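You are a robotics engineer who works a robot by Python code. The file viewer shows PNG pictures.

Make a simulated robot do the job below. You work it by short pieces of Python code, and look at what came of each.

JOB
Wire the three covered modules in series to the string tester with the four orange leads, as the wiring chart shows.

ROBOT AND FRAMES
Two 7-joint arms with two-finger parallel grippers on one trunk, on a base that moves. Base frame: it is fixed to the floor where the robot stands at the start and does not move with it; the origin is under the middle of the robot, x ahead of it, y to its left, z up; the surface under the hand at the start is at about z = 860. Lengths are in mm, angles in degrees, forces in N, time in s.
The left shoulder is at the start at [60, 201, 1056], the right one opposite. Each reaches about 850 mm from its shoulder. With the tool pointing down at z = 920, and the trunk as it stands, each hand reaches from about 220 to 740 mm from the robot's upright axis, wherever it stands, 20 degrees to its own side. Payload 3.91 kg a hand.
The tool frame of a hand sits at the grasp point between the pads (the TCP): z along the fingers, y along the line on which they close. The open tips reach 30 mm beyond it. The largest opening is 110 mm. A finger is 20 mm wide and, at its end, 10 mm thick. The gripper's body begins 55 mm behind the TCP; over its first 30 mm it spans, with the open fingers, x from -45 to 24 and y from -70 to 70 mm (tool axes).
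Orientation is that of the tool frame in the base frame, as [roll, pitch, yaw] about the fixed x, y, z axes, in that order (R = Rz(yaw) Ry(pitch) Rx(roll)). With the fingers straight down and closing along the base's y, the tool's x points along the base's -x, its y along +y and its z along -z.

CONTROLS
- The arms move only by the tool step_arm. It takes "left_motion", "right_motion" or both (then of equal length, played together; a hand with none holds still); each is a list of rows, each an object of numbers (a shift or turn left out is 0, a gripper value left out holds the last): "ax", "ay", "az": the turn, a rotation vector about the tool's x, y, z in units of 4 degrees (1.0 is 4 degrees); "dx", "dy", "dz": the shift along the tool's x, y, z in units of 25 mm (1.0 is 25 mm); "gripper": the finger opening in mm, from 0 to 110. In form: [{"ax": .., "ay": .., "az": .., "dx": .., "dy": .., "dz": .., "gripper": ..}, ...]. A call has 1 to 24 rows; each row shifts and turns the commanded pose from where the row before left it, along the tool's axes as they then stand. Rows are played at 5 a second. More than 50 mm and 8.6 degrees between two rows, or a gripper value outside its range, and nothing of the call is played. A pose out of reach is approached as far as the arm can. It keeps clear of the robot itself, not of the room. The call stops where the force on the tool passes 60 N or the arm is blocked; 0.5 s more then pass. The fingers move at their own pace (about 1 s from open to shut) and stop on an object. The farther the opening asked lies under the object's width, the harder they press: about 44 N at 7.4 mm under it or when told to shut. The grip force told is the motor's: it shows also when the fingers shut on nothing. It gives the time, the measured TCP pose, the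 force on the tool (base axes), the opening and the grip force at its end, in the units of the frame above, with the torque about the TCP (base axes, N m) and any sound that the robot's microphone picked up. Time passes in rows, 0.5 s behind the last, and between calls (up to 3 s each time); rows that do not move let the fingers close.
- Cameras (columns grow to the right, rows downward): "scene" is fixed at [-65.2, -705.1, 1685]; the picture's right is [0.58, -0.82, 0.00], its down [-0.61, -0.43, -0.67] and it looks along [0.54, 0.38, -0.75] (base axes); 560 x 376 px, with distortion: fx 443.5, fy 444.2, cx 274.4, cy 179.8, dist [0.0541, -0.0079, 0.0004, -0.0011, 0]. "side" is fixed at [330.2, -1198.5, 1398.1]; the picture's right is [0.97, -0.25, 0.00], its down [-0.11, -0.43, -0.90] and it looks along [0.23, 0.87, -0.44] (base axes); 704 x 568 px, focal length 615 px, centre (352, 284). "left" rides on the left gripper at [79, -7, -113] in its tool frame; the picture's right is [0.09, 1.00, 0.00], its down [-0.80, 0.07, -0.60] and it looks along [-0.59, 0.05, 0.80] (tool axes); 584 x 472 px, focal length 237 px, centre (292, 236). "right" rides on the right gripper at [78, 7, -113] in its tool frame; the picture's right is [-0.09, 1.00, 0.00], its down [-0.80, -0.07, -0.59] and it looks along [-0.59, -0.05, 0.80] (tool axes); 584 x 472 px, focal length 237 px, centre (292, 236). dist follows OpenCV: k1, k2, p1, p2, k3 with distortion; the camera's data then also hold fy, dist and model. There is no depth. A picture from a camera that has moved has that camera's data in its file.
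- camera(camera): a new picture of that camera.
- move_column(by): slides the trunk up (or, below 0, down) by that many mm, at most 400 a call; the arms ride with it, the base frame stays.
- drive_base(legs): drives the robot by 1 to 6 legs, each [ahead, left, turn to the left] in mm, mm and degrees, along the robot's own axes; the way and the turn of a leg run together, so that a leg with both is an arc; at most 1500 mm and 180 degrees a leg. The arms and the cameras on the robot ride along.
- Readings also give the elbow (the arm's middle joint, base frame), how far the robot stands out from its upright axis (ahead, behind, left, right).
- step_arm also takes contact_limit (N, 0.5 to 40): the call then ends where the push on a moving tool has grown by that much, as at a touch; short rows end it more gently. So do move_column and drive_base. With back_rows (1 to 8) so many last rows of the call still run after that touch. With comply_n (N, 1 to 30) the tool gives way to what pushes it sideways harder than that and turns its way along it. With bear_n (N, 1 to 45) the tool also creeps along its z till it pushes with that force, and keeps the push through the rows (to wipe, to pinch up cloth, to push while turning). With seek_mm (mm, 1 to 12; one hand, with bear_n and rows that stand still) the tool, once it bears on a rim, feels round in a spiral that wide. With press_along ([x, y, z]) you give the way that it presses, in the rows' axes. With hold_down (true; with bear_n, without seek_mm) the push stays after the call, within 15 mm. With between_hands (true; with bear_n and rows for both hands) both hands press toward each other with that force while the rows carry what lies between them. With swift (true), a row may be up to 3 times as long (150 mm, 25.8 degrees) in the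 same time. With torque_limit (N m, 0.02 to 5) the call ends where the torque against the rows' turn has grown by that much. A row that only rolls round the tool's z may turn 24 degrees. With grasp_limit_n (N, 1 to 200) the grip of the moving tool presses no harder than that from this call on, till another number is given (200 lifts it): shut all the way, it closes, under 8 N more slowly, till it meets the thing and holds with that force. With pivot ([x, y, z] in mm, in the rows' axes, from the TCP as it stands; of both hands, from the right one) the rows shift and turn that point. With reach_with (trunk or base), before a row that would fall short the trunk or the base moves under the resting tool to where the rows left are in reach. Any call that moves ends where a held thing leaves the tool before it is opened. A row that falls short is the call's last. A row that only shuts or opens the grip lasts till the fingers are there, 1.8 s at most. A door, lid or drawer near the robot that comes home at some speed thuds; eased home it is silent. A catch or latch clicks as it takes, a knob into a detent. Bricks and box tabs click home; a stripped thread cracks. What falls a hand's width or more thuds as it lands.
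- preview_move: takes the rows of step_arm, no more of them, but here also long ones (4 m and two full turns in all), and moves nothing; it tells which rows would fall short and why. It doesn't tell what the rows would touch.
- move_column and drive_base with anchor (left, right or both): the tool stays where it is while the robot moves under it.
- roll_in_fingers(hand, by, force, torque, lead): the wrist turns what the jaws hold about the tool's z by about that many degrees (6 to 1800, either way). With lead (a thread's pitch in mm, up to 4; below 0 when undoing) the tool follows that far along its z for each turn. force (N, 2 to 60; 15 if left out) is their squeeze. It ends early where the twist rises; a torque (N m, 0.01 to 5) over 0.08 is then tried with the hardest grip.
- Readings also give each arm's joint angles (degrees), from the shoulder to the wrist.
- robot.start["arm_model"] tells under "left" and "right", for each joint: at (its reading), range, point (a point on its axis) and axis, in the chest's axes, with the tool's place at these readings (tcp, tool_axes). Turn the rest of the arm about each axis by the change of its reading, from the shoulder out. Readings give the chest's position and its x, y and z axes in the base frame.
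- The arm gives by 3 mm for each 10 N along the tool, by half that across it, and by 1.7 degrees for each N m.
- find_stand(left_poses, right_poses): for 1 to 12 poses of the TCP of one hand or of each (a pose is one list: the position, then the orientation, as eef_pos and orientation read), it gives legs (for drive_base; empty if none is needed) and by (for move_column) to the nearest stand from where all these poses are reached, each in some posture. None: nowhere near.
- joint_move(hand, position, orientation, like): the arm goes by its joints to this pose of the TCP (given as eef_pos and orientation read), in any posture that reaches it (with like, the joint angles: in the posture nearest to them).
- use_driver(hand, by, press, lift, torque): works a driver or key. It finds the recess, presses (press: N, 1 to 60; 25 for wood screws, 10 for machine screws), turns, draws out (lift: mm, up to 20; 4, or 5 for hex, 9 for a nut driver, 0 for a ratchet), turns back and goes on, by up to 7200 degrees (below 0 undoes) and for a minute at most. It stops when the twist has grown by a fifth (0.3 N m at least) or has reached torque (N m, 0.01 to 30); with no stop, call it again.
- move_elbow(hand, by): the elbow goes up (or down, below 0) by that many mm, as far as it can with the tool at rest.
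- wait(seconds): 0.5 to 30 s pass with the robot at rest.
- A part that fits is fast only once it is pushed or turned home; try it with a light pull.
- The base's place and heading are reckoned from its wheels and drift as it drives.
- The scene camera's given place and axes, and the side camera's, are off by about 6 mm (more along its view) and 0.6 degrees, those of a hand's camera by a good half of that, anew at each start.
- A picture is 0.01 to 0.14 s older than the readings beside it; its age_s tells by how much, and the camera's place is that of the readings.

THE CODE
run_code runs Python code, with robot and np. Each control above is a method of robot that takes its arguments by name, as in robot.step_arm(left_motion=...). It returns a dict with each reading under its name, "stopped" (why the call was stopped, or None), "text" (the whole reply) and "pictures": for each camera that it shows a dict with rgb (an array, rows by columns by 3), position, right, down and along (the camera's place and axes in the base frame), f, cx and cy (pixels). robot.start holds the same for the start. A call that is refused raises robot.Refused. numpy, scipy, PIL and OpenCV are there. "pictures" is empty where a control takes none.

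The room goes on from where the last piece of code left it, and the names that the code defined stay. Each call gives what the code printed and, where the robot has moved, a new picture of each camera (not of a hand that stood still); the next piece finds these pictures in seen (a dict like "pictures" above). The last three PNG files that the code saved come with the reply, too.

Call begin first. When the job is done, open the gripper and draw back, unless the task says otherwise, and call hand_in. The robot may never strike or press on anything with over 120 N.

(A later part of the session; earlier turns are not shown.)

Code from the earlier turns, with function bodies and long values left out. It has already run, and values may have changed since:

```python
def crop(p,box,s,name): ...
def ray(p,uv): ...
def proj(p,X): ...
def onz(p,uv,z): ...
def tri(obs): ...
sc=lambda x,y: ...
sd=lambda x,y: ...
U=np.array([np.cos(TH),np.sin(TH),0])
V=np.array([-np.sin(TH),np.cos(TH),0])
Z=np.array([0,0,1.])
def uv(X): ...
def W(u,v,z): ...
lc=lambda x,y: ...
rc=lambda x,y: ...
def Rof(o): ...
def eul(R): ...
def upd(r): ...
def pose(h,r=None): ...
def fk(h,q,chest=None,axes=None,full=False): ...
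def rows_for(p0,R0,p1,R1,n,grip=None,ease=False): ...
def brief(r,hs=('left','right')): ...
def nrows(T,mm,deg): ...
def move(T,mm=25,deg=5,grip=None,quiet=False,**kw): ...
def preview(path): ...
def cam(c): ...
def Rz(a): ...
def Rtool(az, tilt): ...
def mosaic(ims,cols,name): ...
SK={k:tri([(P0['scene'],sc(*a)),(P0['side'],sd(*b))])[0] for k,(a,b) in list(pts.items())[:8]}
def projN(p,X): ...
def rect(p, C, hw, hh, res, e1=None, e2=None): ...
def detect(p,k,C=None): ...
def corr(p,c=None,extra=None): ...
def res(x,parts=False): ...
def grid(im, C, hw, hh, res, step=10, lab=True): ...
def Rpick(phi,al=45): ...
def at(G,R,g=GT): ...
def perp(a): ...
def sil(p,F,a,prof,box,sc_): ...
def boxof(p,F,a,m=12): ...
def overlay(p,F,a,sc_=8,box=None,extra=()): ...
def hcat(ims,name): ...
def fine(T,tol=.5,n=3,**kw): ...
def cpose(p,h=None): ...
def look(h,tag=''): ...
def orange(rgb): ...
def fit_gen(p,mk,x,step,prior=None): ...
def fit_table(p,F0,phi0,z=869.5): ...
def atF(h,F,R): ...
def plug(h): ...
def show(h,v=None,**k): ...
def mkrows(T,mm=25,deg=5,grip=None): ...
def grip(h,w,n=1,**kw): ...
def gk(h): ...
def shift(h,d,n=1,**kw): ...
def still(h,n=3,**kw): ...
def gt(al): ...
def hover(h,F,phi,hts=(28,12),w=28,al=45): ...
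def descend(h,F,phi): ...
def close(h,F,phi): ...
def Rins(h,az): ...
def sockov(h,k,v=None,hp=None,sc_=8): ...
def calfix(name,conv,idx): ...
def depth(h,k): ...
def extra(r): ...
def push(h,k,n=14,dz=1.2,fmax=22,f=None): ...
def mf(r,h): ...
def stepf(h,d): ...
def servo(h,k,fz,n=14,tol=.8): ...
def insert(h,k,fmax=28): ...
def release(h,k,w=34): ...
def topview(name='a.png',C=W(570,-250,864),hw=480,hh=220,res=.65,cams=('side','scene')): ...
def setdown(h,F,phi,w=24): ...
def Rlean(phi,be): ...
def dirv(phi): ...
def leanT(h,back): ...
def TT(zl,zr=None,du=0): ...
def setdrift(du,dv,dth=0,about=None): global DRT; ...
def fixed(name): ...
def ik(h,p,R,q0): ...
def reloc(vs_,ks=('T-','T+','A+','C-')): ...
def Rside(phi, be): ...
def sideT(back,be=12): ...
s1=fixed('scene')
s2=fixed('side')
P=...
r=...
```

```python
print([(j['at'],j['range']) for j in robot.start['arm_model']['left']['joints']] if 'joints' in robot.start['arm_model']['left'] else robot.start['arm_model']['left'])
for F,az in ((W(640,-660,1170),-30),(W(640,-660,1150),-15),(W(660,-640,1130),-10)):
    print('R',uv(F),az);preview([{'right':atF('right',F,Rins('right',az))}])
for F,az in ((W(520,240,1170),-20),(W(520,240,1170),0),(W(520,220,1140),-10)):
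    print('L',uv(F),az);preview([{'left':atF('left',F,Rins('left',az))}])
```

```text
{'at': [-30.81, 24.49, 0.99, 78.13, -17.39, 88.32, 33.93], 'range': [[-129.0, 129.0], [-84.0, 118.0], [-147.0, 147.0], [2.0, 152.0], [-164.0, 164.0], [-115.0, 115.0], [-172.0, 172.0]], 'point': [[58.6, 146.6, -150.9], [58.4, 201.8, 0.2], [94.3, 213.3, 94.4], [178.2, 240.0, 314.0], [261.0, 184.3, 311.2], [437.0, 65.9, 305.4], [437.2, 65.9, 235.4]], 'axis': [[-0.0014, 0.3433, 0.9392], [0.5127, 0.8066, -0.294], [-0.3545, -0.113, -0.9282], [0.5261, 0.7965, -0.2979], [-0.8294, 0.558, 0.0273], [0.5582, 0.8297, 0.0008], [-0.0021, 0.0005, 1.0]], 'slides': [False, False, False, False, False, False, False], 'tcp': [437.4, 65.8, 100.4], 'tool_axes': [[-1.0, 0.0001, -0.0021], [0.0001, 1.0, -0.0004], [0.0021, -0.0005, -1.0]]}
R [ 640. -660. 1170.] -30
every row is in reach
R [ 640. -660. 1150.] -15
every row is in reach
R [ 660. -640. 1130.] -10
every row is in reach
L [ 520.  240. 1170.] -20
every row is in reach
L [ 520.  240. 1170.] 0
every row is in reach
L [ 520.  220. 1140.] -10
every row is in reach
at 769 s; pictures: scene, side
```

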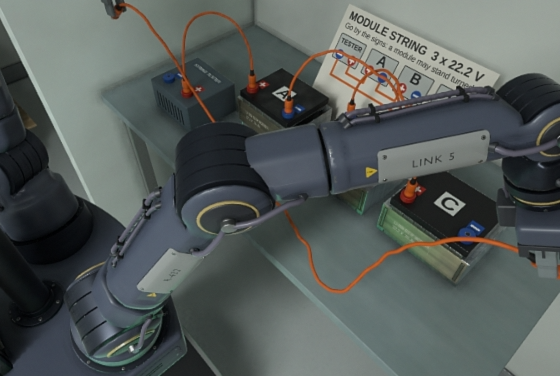

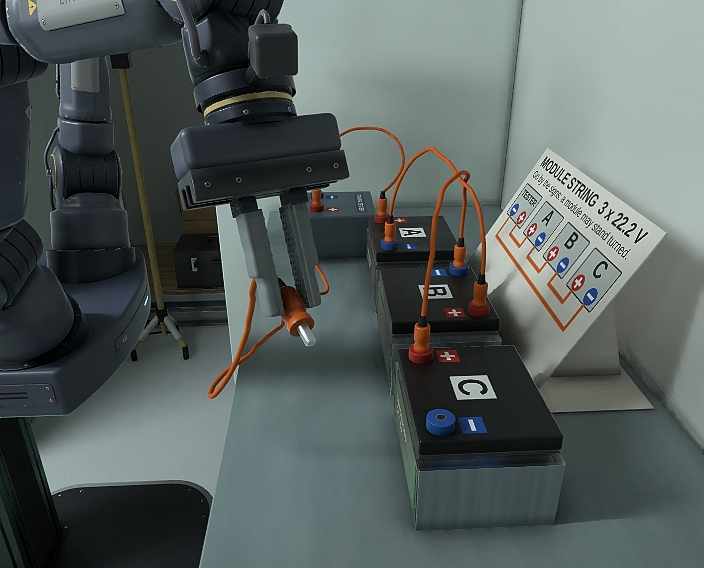

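```python
T={'right':atF('right',W(640,-660,1160),Rins('right',-15)),'left':atF('left',W(515,240,1170),Rins('left',-15))}
r=preview([T])
if 'short' not in r['text']:
    r=move(T,mm=10,deg=3,contact_limit=6)
hcat([show('left'),show('right')],'a.png')
```

```text
every row is in reach
t=780 stopped=None
 r uv=[ 620.3 -654.  1200.6] F=[ 0.4  0.1 -1.1] T=[-0.04, 0.03, -0.03] w=17.4 g=44 q=[2, 19, -37, 67, 16, 45, -30] elb=[227, -434, 1369]
 l uv=[ 498.5  245.1 1208.6] F=[ 0.3  0.4 -0.9] T=[0.03, 0.0, -0.01] w=17.2 g=45 q=[88, -19, 49, 99, 41, 58, -70] elb=[118, 93, 1404] left joints allow a turn about the tool's z of: [110.0, -260.0] right joints allow a turn about the tool's z of: [220.0, -150.0]
  err r [-0.4  1.   1.5] 0.2 deg
  err l [ 1.7 -0.   0.3] 0.5 deg
at 780 s; pictures: scene, right, left, side, a.png
```

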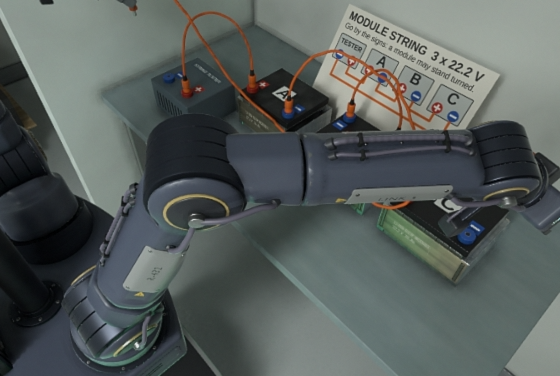

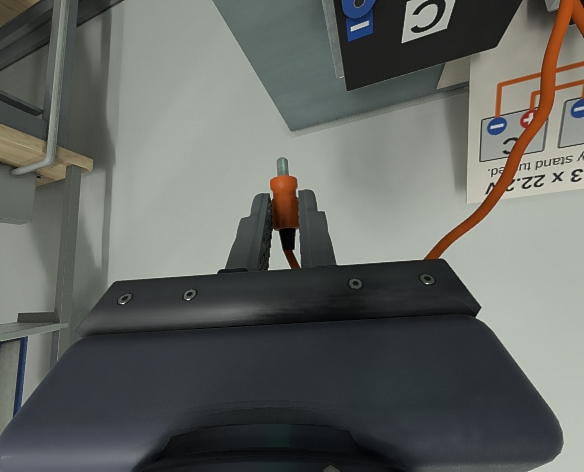

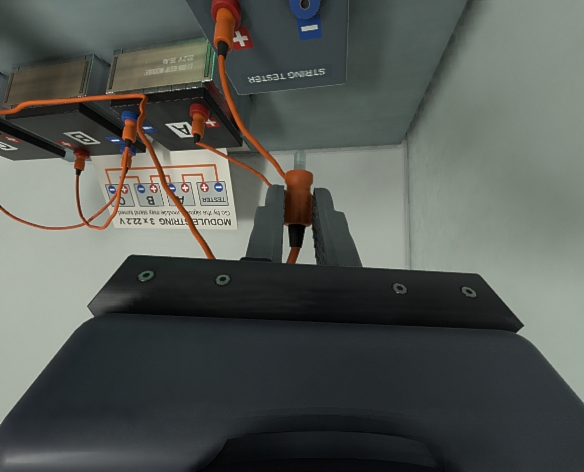

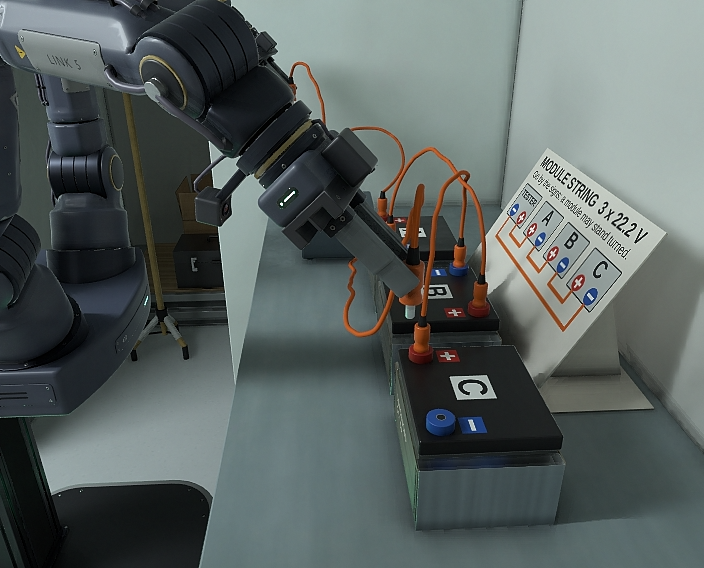

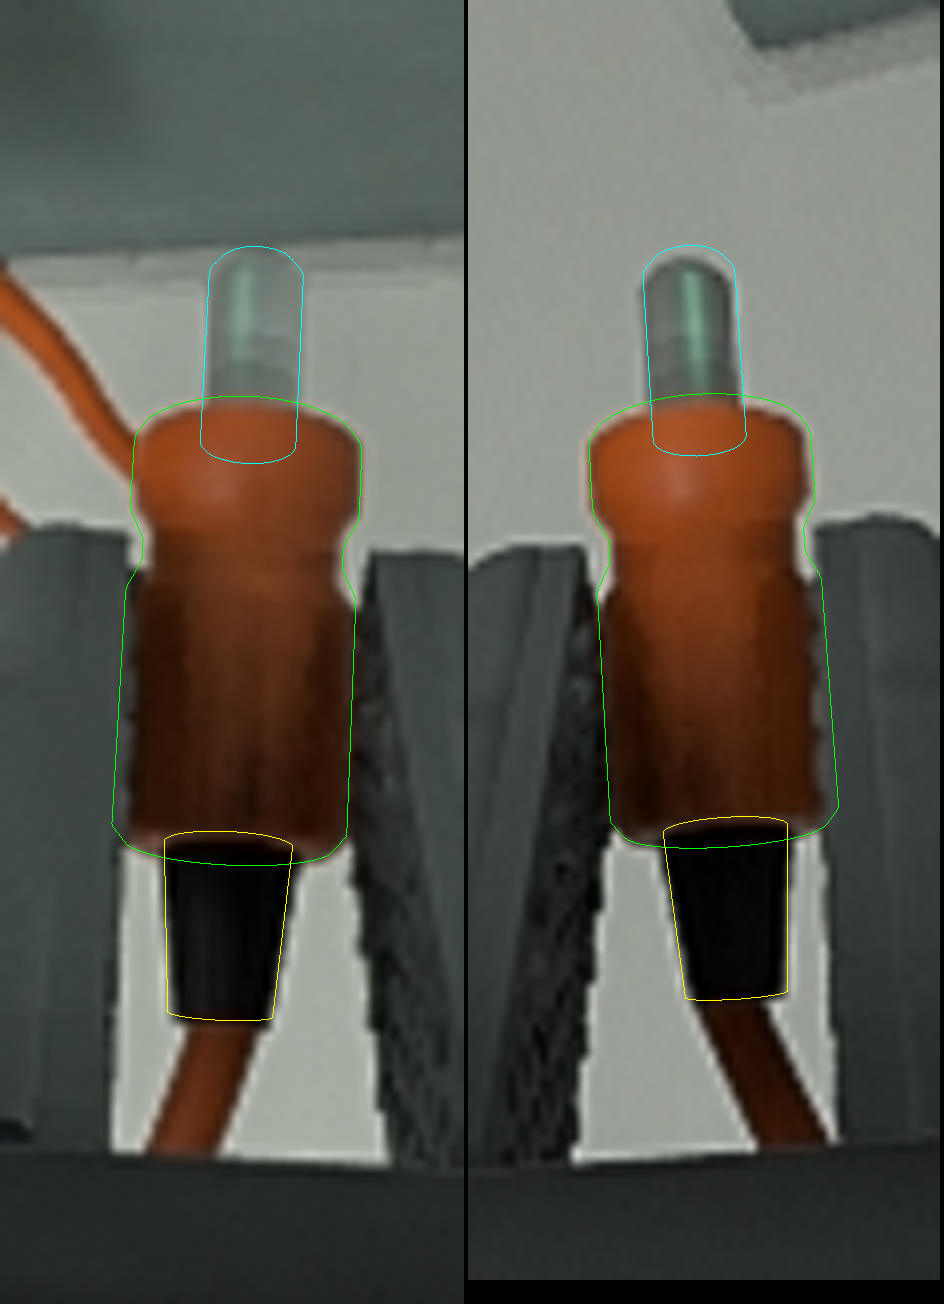

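```python
P=[{'right':atF('right',W(630,-650,1130),Rins('right',-5)),'left':atF('left',W(480,240,1140),Rins('left',-15))},
   {'right':atF('right',W(640,-630,1050),Rins('right',5)),'left':atF('left',W(485,240,1040),Rins('left',-15))}]
r=preview(P)
if 'short' not in r['text']:
    for T in P:
        r=move(T,mm=10,deg=3,contact_limit=6)
        if r['stopped']: break
reloc([look('left'),look('right')],ks=('T-','C-'))
```

```text
every row is in reach
t=782 stopped=None
 r uv=[ 612.4 -648.9 1169.2] F=[-0.9  0.5 -0.9] T=[-0.06, 0.01, 0.01] w=17.4 g=44 q=[10, 18, -30, 71, 25, 46, -47] elb=[220, -448, 1362]
 l uv=[ 460.5  244.1 1178.5] F=[-0.1 -0.5 -0.2] T=[0.04, 0.02, -0.04] w=17.2 g=44 q=[84, -22, 39, 108, 46, 59, -79] elb=[107, 67, 1404] left joints allow a turn about the tool's z of: [110.0, -270.0] right joints allow a turn about the tool's z of: [240.0, -130.0]
  err r [ 2.3 -0.4  0.1] 0.3 deg
  err l [-1.3 -0.9  0.2] 0.4 deg
t=787 stopped=None
 r uv=[ 618.3 -631.9 1088.7] F=[-0.2 -0.2 -1. ] T=[-0.04, 0.02, 0.01] w=17.4 g=44 q=[20, 22, -21, 77, 36, 42, -69] elb=[238, -469, 1346]
 l uv=[ 467.   246.2 1077.9] F=[ 0.   0.3 -0.9] T=[0.02, 0.03, 0.0] w=17.2 g=43 q=[83, -10, 44, 119, 48, 39, -91] elb=[112, 136, 1401] left joints allow a turn about the tool's z of: [80.0, -280.0] right joints allow a turn about the tool's z of: [250.0, -160.0]
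  err r [-1.9 -0.  -0.4] 0.3 deg
  err l [ 0.2  1.1 -0.4] 0.3 deg
left T- [-0.3 -1.3  0. ] 0.65
right C- [-2.3 -2.8  0. ] 0.67
at 787 s; pictures: scene, right, left, side
```

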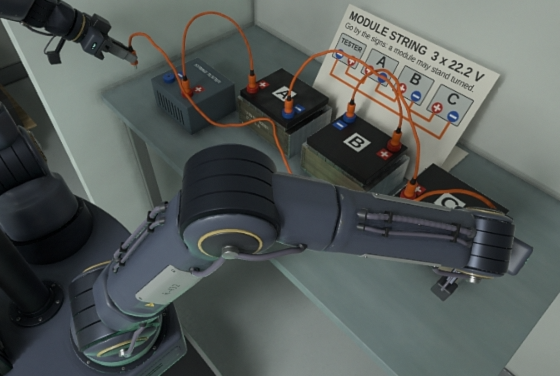

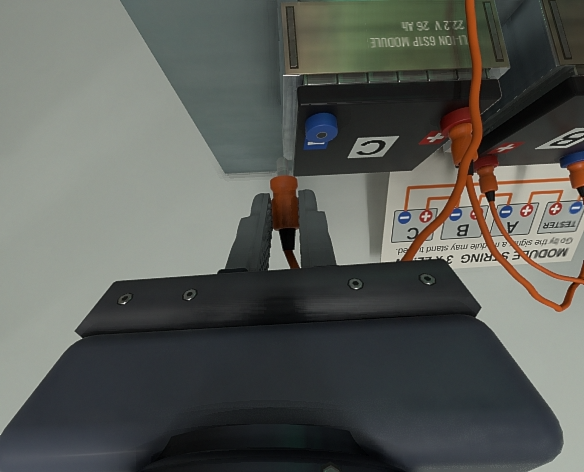

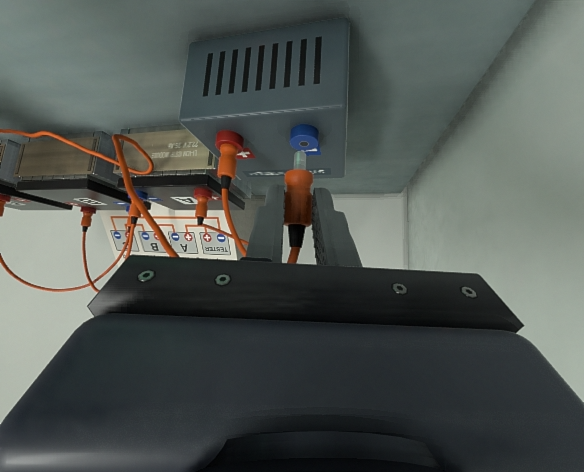

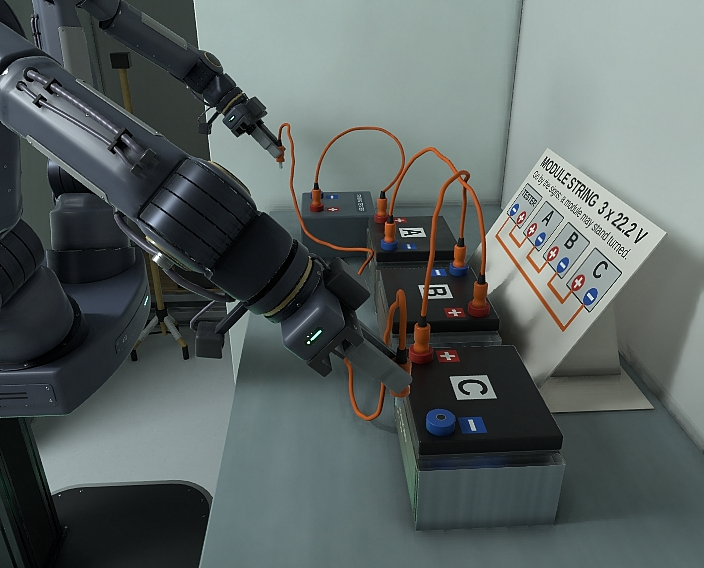

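```python
h='left';k='T-';Ri=Rins(h,-15)
r=move({h:atF(h,SK[k]+52*Z,Ri)},mm=8,deg=3,contact_limit=5)
v=look(h);reloc([v],ks=(k,));i1=sockov(h,k,v)
r=move({h:atF(h,SK[k]+24*Z,Ri)},mm=6,deg=3,contact_limit=4)
v=look(h);reloc([v],ks=(k,));i2=sockov(h,k,v)
print(depth(h,k))
hcat([i1,i2,sockov(h,k,fixed('side'),sc_=14),sockov(h,k,fixed('scene'),sc_=14)],'a.png')
```

```text
t=791 stopped=None
 l uv=[ 543.3  234.5 1062.1] F=[0.1 0.7 0.2] T=[0.04, 0.04, -0.01] w=17.2 g=44 q=[74, 8, 54, 111, 12, 23, -56] elb=[132, 238, 1364] left joints allow a turn about the tool's z of: [180.0, -240.0]
  err l [-0.9  0.6 -1.2] 0.4 deg
left T- [-1.1 -0.8  0. ] 0.78
t=792 stopped=None
 l uv=[ 544.8  233.1 1036. ] F=[-0.1  0.8 -0.8] T=[0.05, 0.01, -0.04] w=17.2 g=44 q=[71, 12, 51, 113, 9, 18, -55] elb=[145, 257, 1355] left joints allow a turn about the tool's z of: [180.0, -250.0]
  err l [ 0.6 -0.7  0.7] 0.3 deg
left T- [ 1.4 -2.1  0. ] 0.72
[ 0.8 -0.3 24.7]
at 792 s; pictures: scene, left, side, a.png
```

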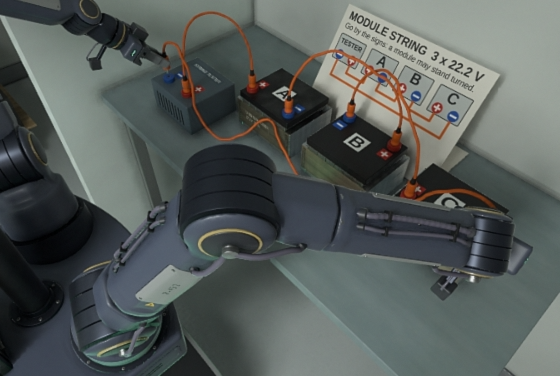

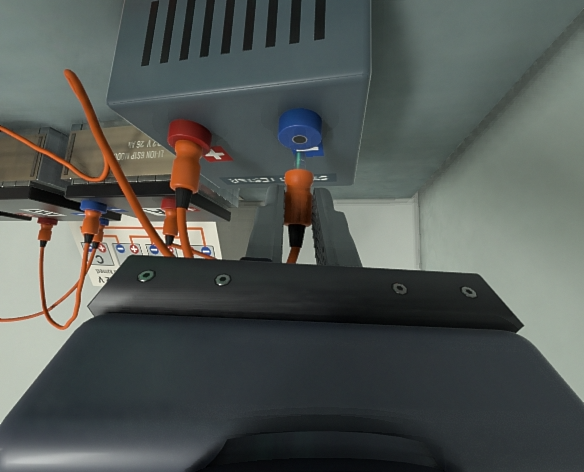

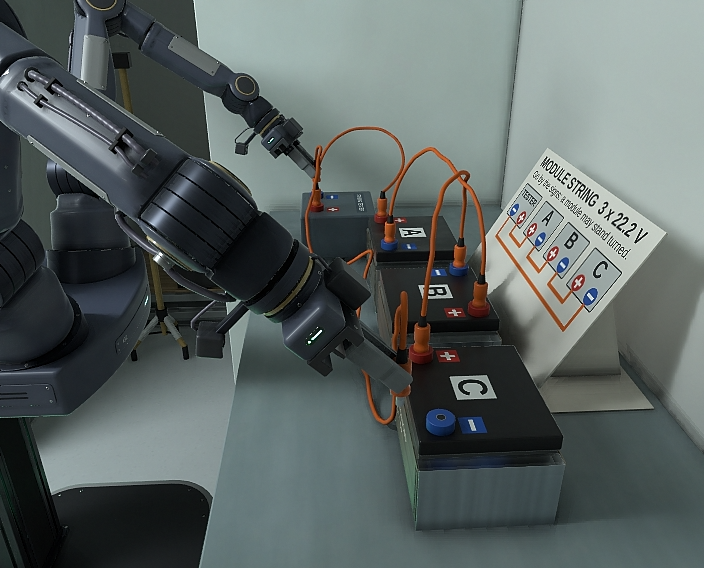

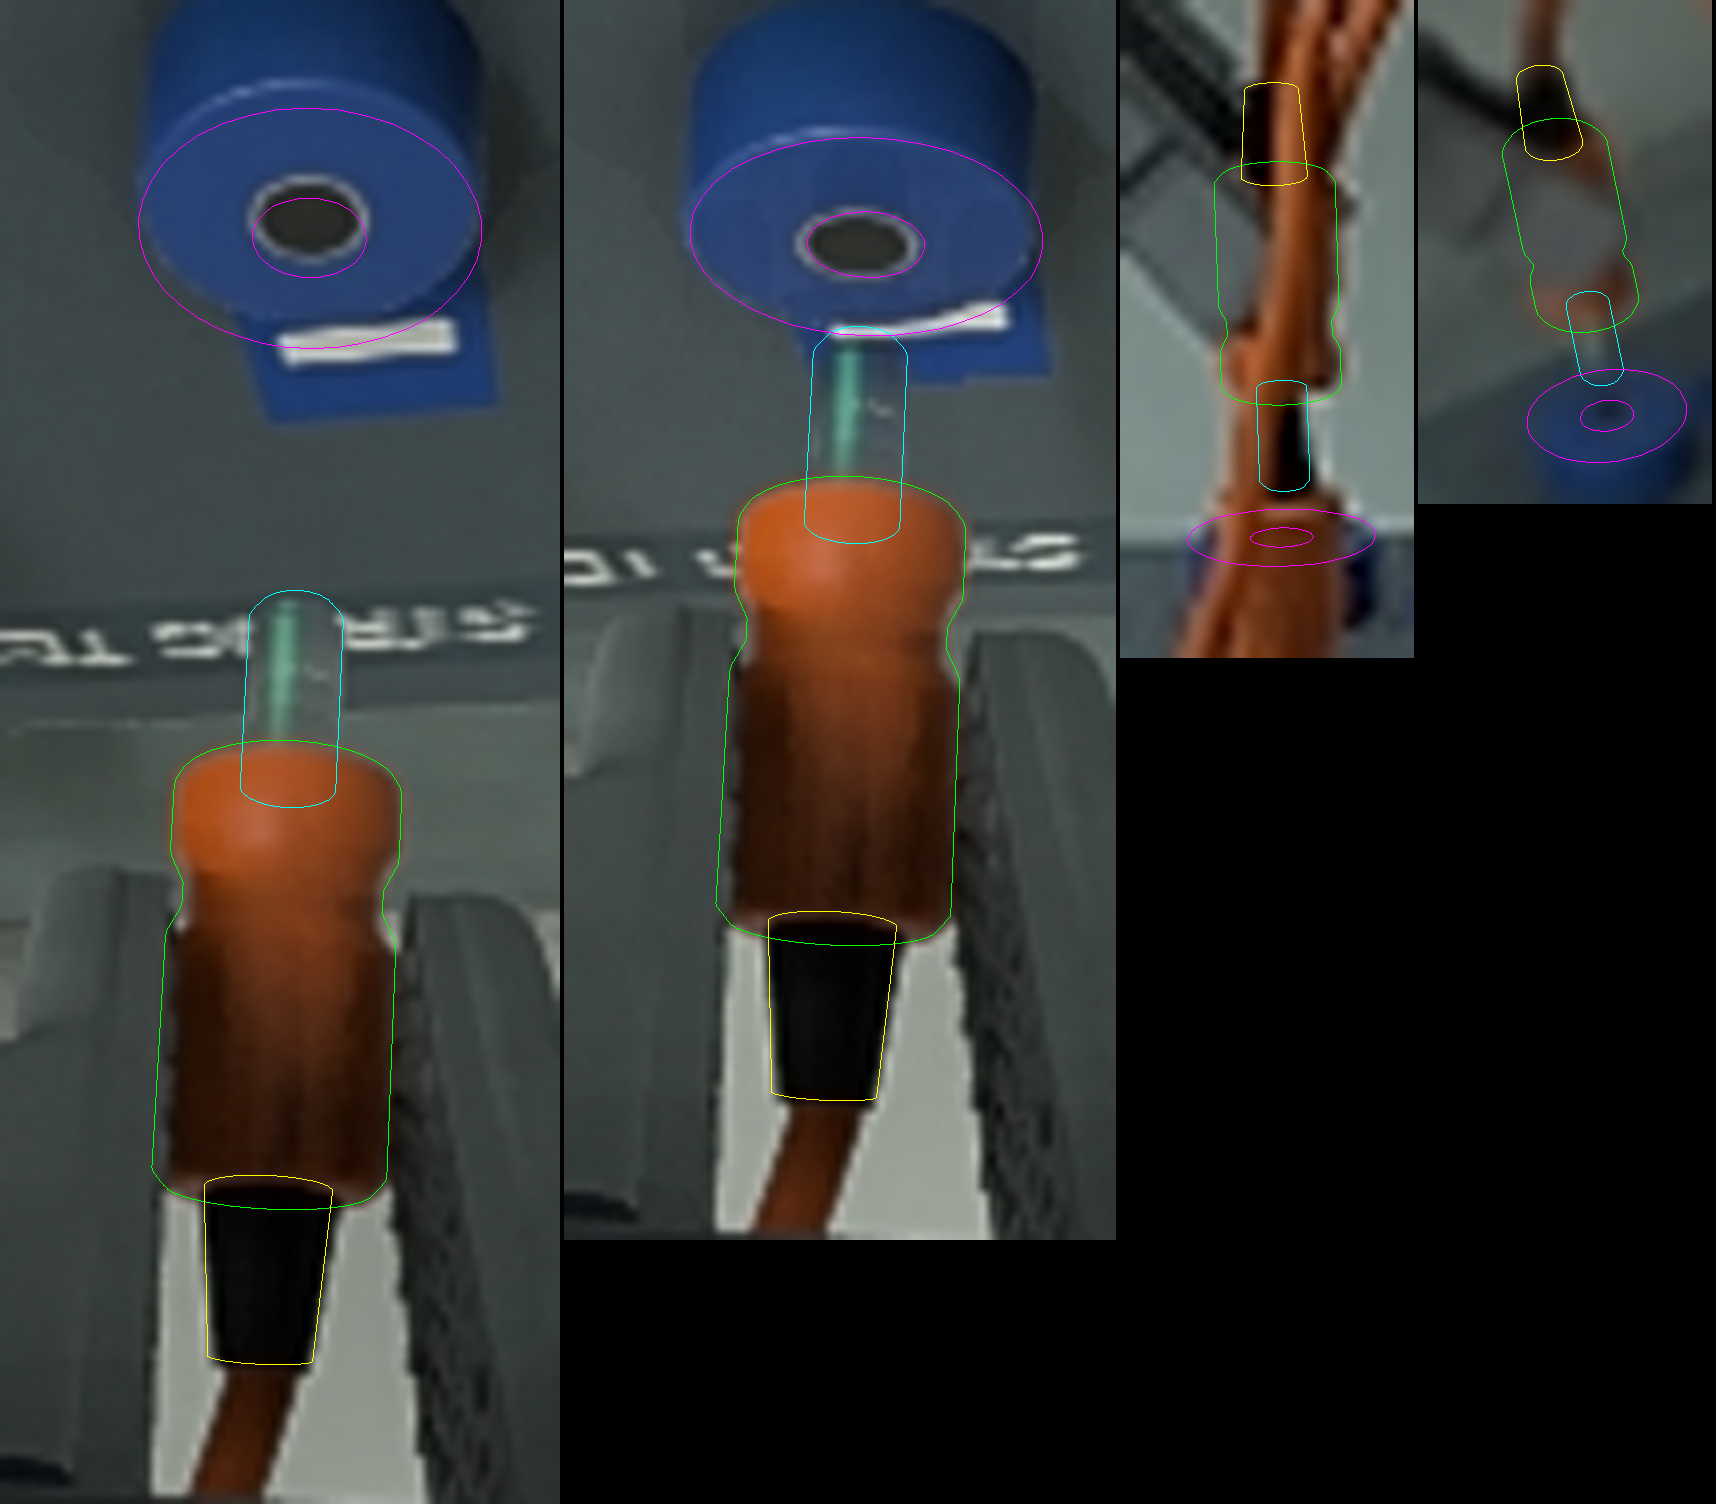

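```python
r=shift(h,-0.9*U-0.4*V-2*Z,n=2);r=still(h,2)
v=look(h);reloc([v],ks=(k,));i1=sockov(h,k,v);print(depth(h,k))
ok=insert(h,k);print(ok)
hcat([i1,sockov(h,k)],'a.png')
```

```text
left T- [-0.8 -0.6  0. ] 0.71
[ 0.3  0.4 21.5]
0 [-1.6 -0.2 21.3] [ 0.1  0.2 -0.6] [0.0, -0.04, -0.01] 17.2 
1 [-0.6 -0.1 20.8] [ 0.  -0.1 -0.8] [0.02, 0.01, -0.01] 17.2 
2 [-0.4  1.2 17.4] [-0.1  0.1 -0.3] [0.02, -0.02, -0.04] 17.2 
3 [-1.2  1.1 15. ] [ 0.2 -0.1 -0.1] [0.03, 0.0, 0.0] 17.2 
4 [-1.7  0.2 14.9] [ 0.1  0.3 -0.3] [0.05, 0.0, -0.03] 17.2 
5 [-0.6  0.3 13.6] [-0.   0.2 -0.4] [0.0, 0.02, -0.01] 17.2 
6 [-0.2 -1.2 12. ] [ 0.5 -0.4  0.3] [0.01, -0.06, -0.02] 17.2 
7 [ 0.9 -0.9 11.6] [2.5 0.5 1. ] [-0.04, -0.14, 0.0] 17.2 
8 [ 0.6 -0.9 10. ] [ 1.2 -1.4  3.1] [-0.1, -0.15, -0.05] 17.2 
9 [-0.5 -0.8  9.7] [ 1.4 -0.5  5.5] [-0.09, -0.17, -0.01] 17.2 
10 [-0.5 -0.3  7.7] [ 0.5 -1.6  4. ] [-0.1, -0.11, -0.04] 17.2 
11 [ 1.6 -0.9  4.9] [ 0.4 -0.3  4.7] [-0.02, -0.16, 0.0] 17.2 
12 [ 1.6 -0.9  4.4] [-1.1 -0.3  7.5] [-0.02, -0.15, -0.03] 17.2 
13 [ 1.1 -0.5  2.7] [-2.2 -0.4 11.6] [-0.1, -0.11, -0.04] 17.2 
14 [ 0.5 -0.6  2.8] [-0.2  0.1 13.7] [-0.1, -0.2, -0.02] 17.2 
15 [0.3 0.2 2.6] [-0.7 -0.1 16.5] [-0.12, -0.29, 0.0] 17.2 
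16 [ 0.8 -0.6 -1.4] [ 0.5 -0.6 13.7] [-0.09, -0.26, -0.01] 17.2 snap
17 [ 0.9 -0.6 -1.8] [-0.2 -0.2 17. ] [-0.14, -0.25, -0.01] 17.2 
18 [ 0.6 -1.4 -2.5] [-1.2  0.1 22. ] [-0.22, -0.18, 0.02] 17.2 
True
at 811 s; pictures: scene, left, side, a.png
```

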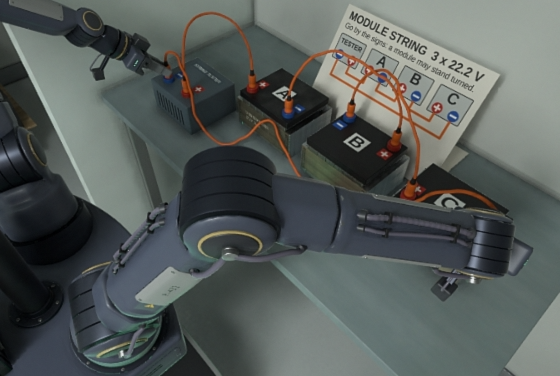

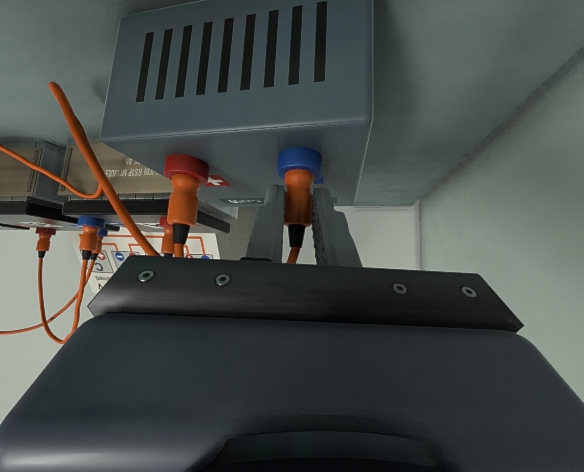

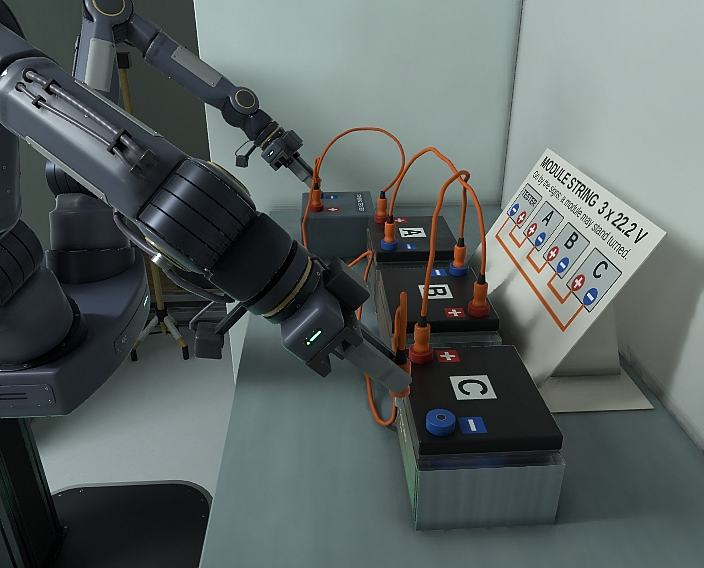

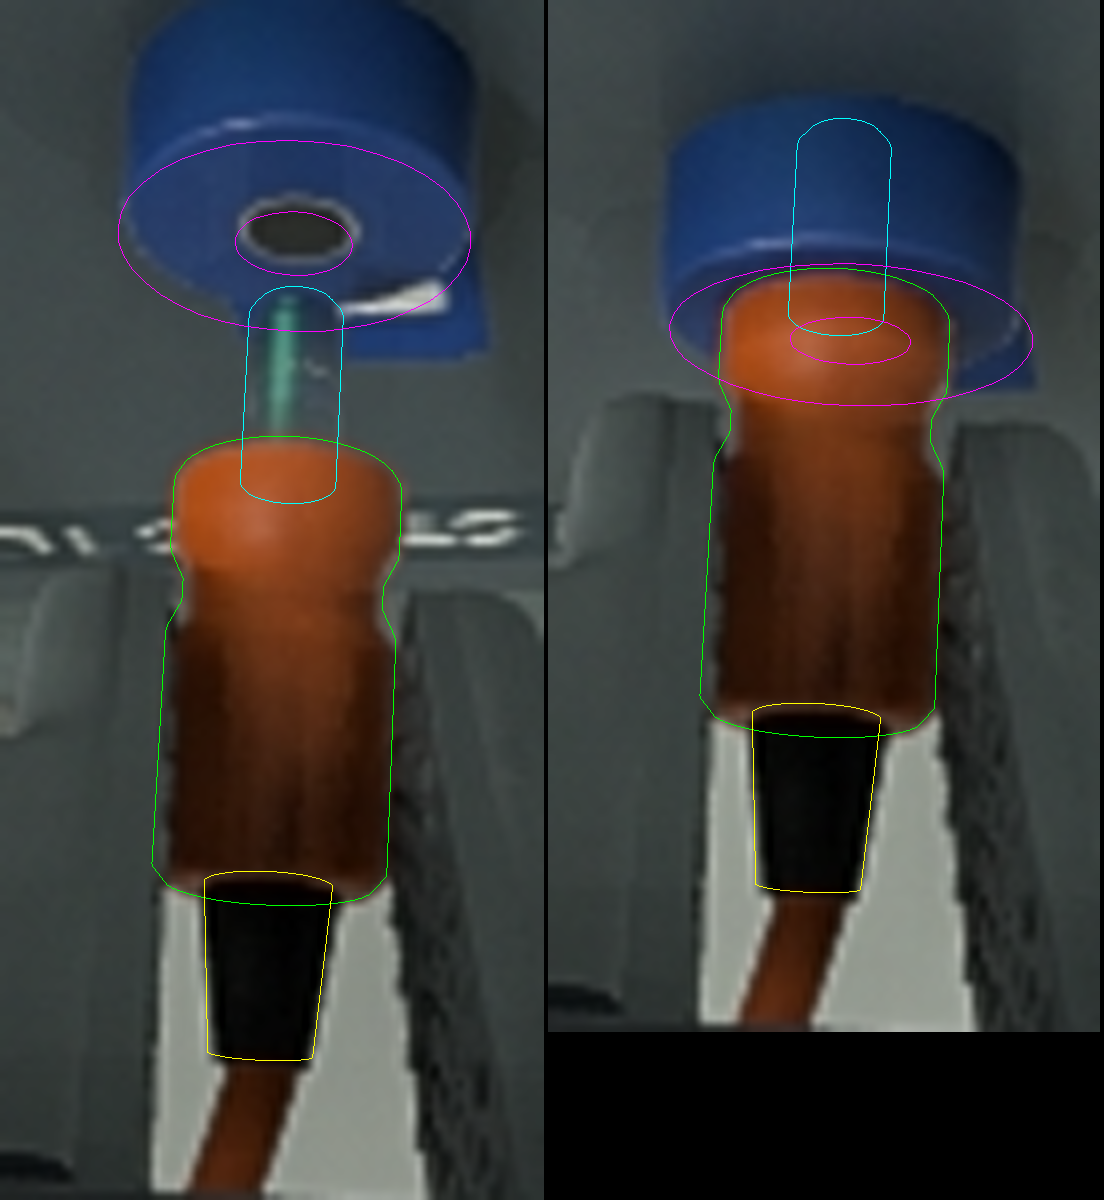

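```python
release('left','T-')
p,R=pose('left');r=move({'left':(p-70*R[:,2],R)},mm=10,contact_limit=5)
h='right';k='C-';Ri=Rins(h,8)
r=move({h:atF(h,SK[k]+52*Z,Ri)},mm=8,deg=3,contact_limit=5);still(h,2)
v=look(h);reloc([v],ks=(k,));i1=sockov(h,k,v)
r=move({h:atF(h,SK[k]+25*Z,Ri)},mm=6,deg=3,contact_limit=4);still(h,2)
v=look(h);reloc([v],ks=(k,));i2=sockov(h,k,v)
print(depth(h,k))
hcat([i1,i2,sockov(h,k,fixed('side'),sc_=9),sockov(h,k,fixed('scene'),sc_=12)],'a.png')
```

```text
[ 0.6 -1.4 -2.5] [ 0.  -0.2 14.5] [-0.13, -0.23, 0.0] 
   [ 0.7 -1.2 -2.4] [ 1.3 -0.6  7.3] [-0.13, -0.28, -0.04] 
   [ 0.6 -1.3 -2.5] [ 3.2 -0.5  0.6] [-0.07, -0.26, -0.02] 
   [ 0.1 -0.9 -1.6] [ 1.3  0.5 -4. ] [0.03, -0.09, 0.02] 
   [ 0.1 -1.  -1.6] [-0.   0.1 -2.1] [0.01, 0.0, 0.01] 
   [ 0.1 -1.  -1.6] [0.4 0.9 2.4] [0.01, -0.1, 0.02] 
   [ 0.1 -1.  -1.6] [ 0.7  1.  -0.7] [0.04, -0.12, -0.02] 
t=820 stopped=None
 l uv=[ 543.8  231.9 1010. ] F=[ 0.2  0.5 -0.1] T=[0.01, -0.01, -0.02] w=34.6 g=0 q=[69, 16, 49, 115, 7, 14, -55] elb=[150, 272, 1342] left joints allow a turn about the tool's z of: [180.0, -270.0]
t=824 stopped=None
 l uv=[ 496.5  245.8 1060.8] F=[-0.9  1.  -0.1] T=[0.03, 0.01, 0.03] w=34.6 g=0 q=[105, -3, 72, 117, 43, 30, -86] elb=[126, 178, 1391] left joints allow a turn about the tool's z of: [90.0, -280.0]
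  err l [0.2 1.3 1. ] 0.0 deg
t=827 stopped=None
 r uv=[ 671.8 -592.5 1076.6] F=[-0.1 -0.  -0.3] T=[-0.03, -0.01, 0.03] w=17.4 g=44 q=[16, 28, -19, 73, 35, 40, -65] elb=[273, -464, 1336] right joints allow a turn about the tool's z of: [250.0, -160.0]
  err r [-0.1  0.6 -1.1] 0.5 deg
right C- [-3.1 -2.6  0. ] 0.72
t=829 stopped=None
 r uv=[ 672.1 -593.8 1052.4] F=[0.7 0.1 0.2] T=[0.02, -0.01, 0.03] w=17.4 g=44 q=[18, 30, -18, 74, 37, 38, -68] elb=[282, -471, 1324] right joints allow a turn about the tool's z of: [250.0, -160.0]
  err r [ 0.1 -0.7  1.7] 0.2 deg
right C- [-1.8 -3.8  0. ] 0.64
[ 0.6 -0.7 26.7]
at 830 s; pictures: scene, right, left, side
```

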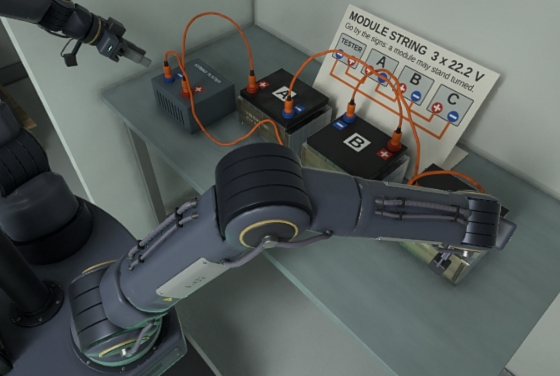

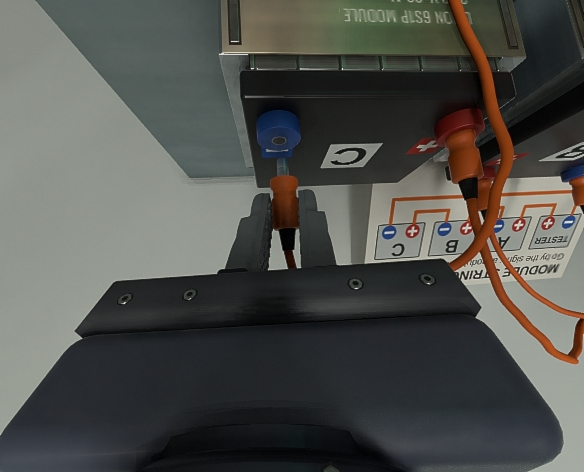

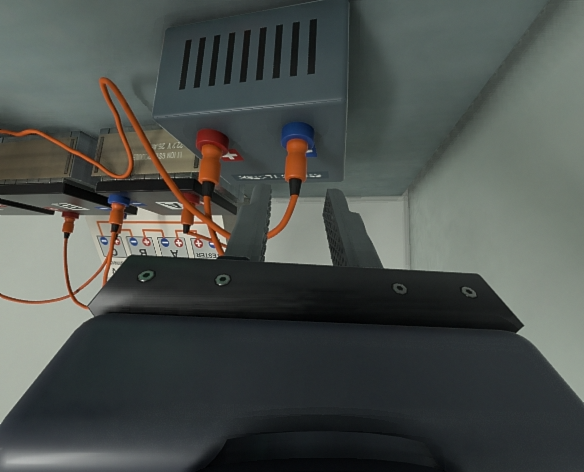

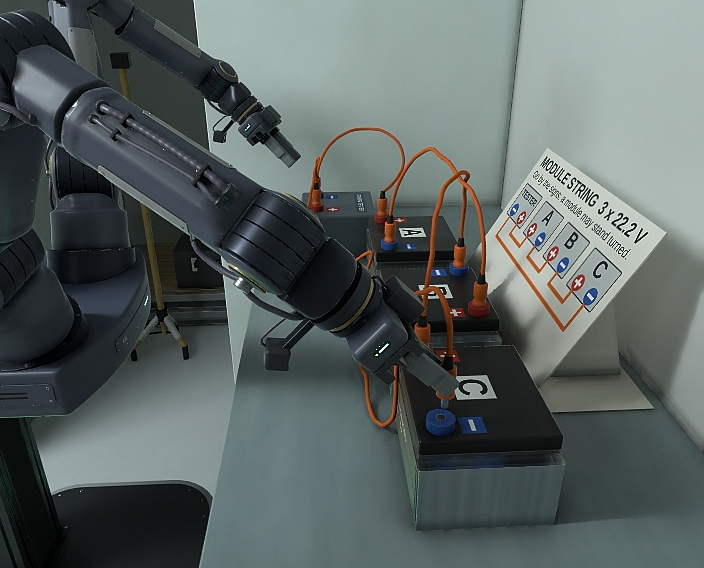

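View /workdir/runs/start0/a.png

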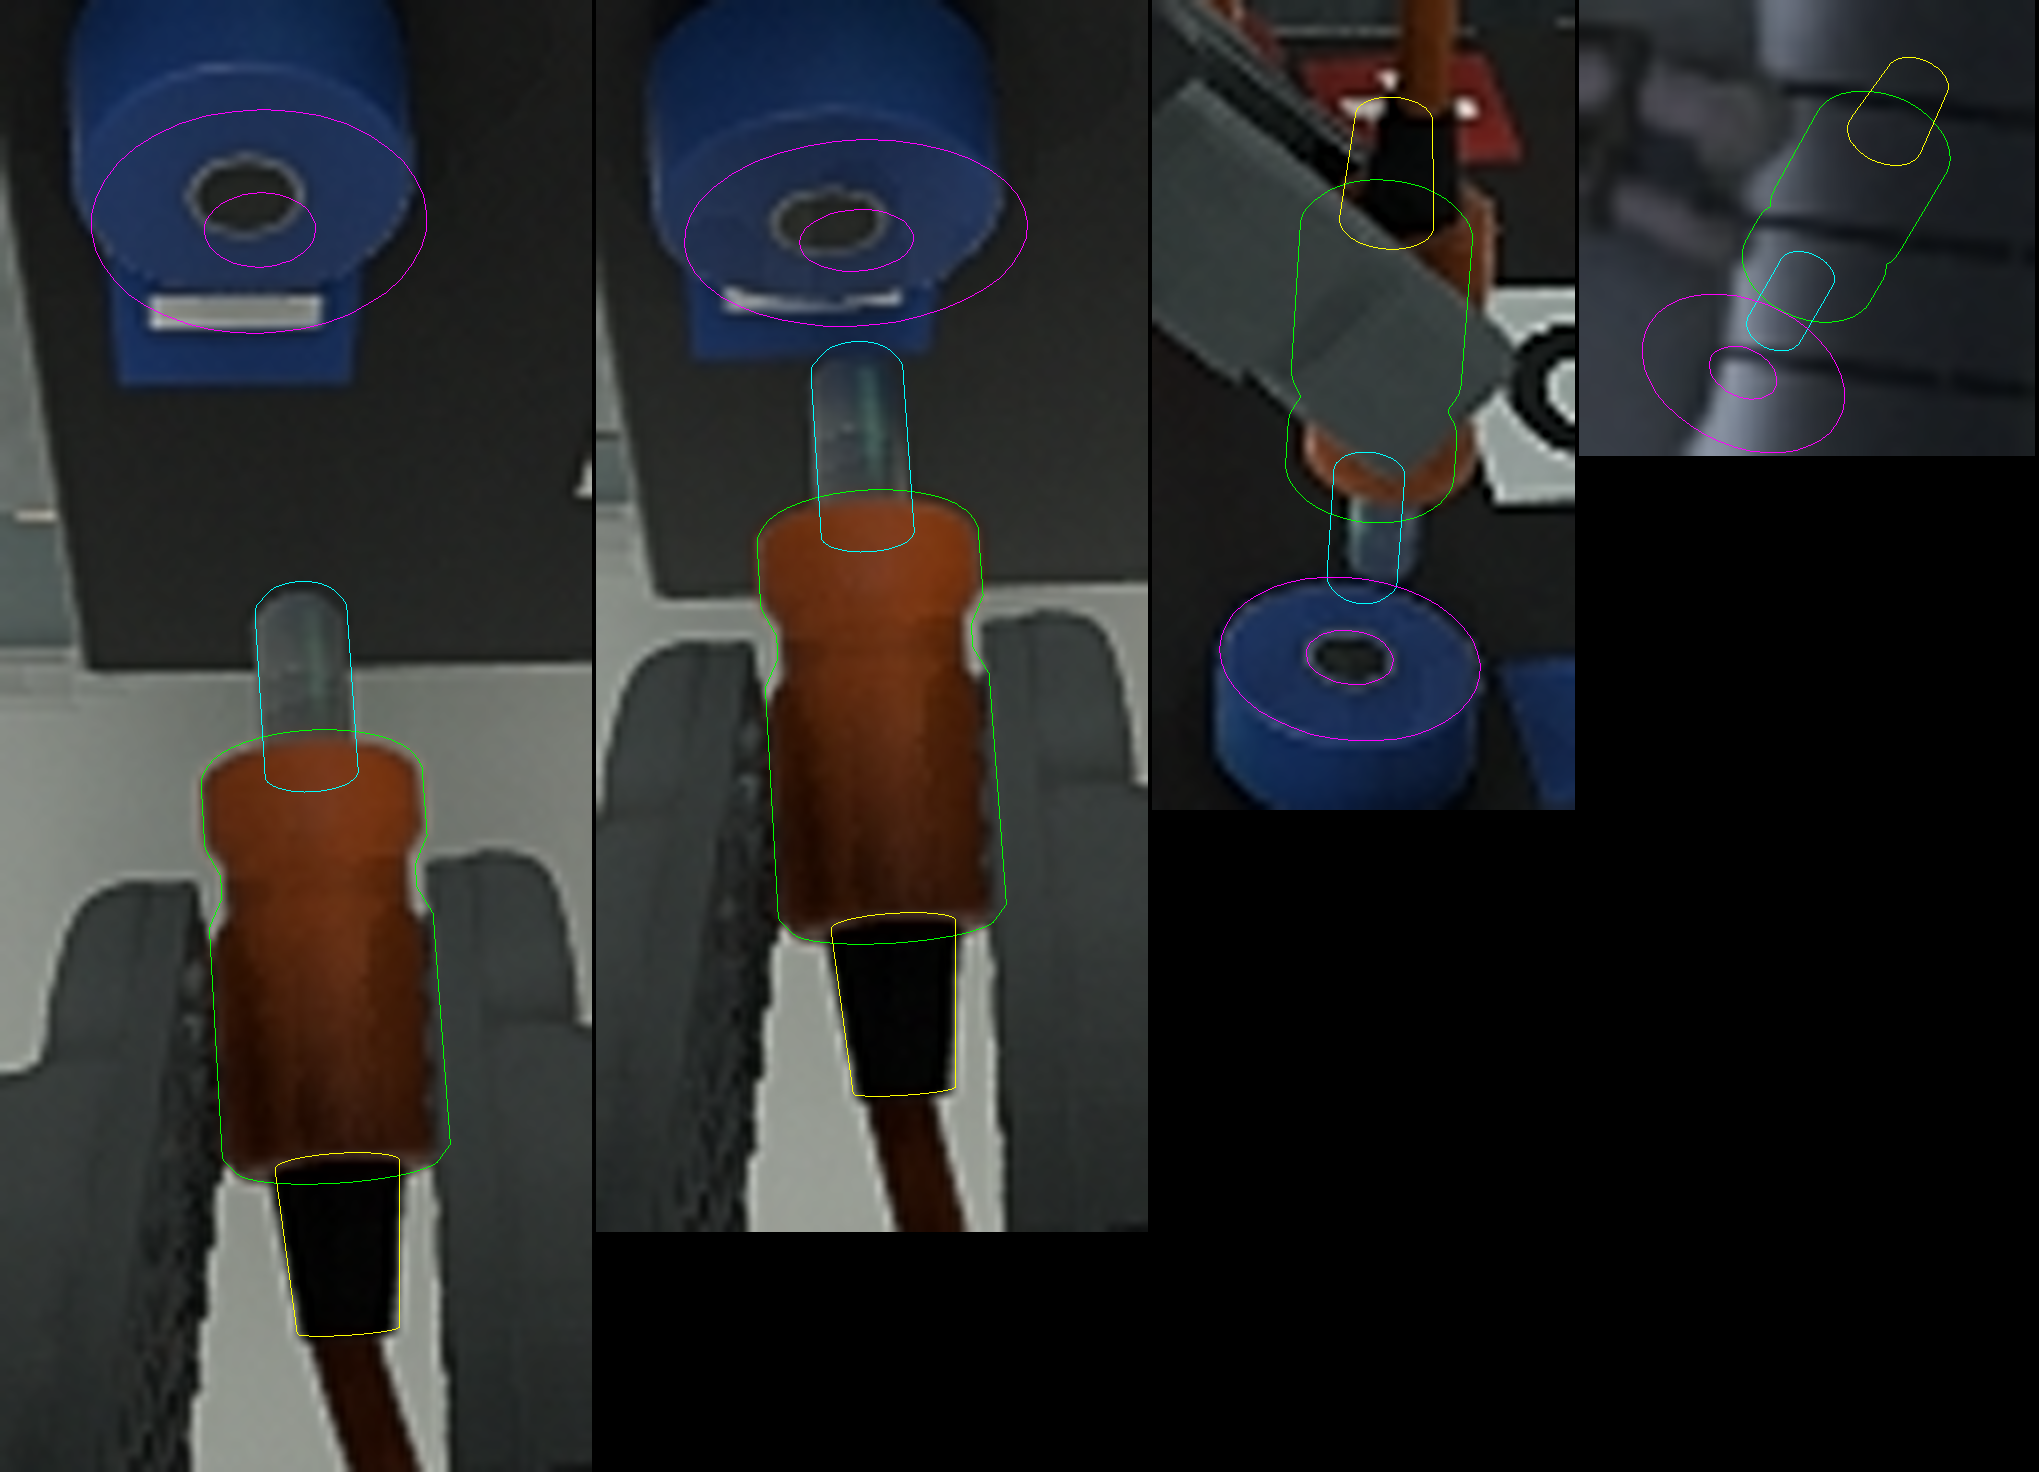

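```python
SK['C-']=SK['C-']-2.9*U-2.2*V
r=move({h:atF(h,SK[k]+20*Z,Ri)},mm=3,deg=3,contact_limit=4);still(h,3)
v=look(h);reloc([v],ks=(k,));i2=sockov(h,k,v)
print(depth(h,k))
hcat([i2,sockov(h,k,fixed('side'),sc_=12)],'b.png')
```

```text
t=831 stopped=None
 r uv=[ 670.2 -595.5 1045.2] F=[-0.5 -0.8  0.6] T=[-0.01, 0.01, -0.01] w=17.4 g=44 q=[18, 30, -17, 75, 37, 37, -69] elb=[277, -470, 1322] right joints allow a turn about the tool's z of: [250.0, -160.0]
  err r [ 1.1 -0.2 -0.5] 0.3 deg
[ 0.3 -0.2 19.8]
at 831 s; pictures: scene, right, side, b.png
```

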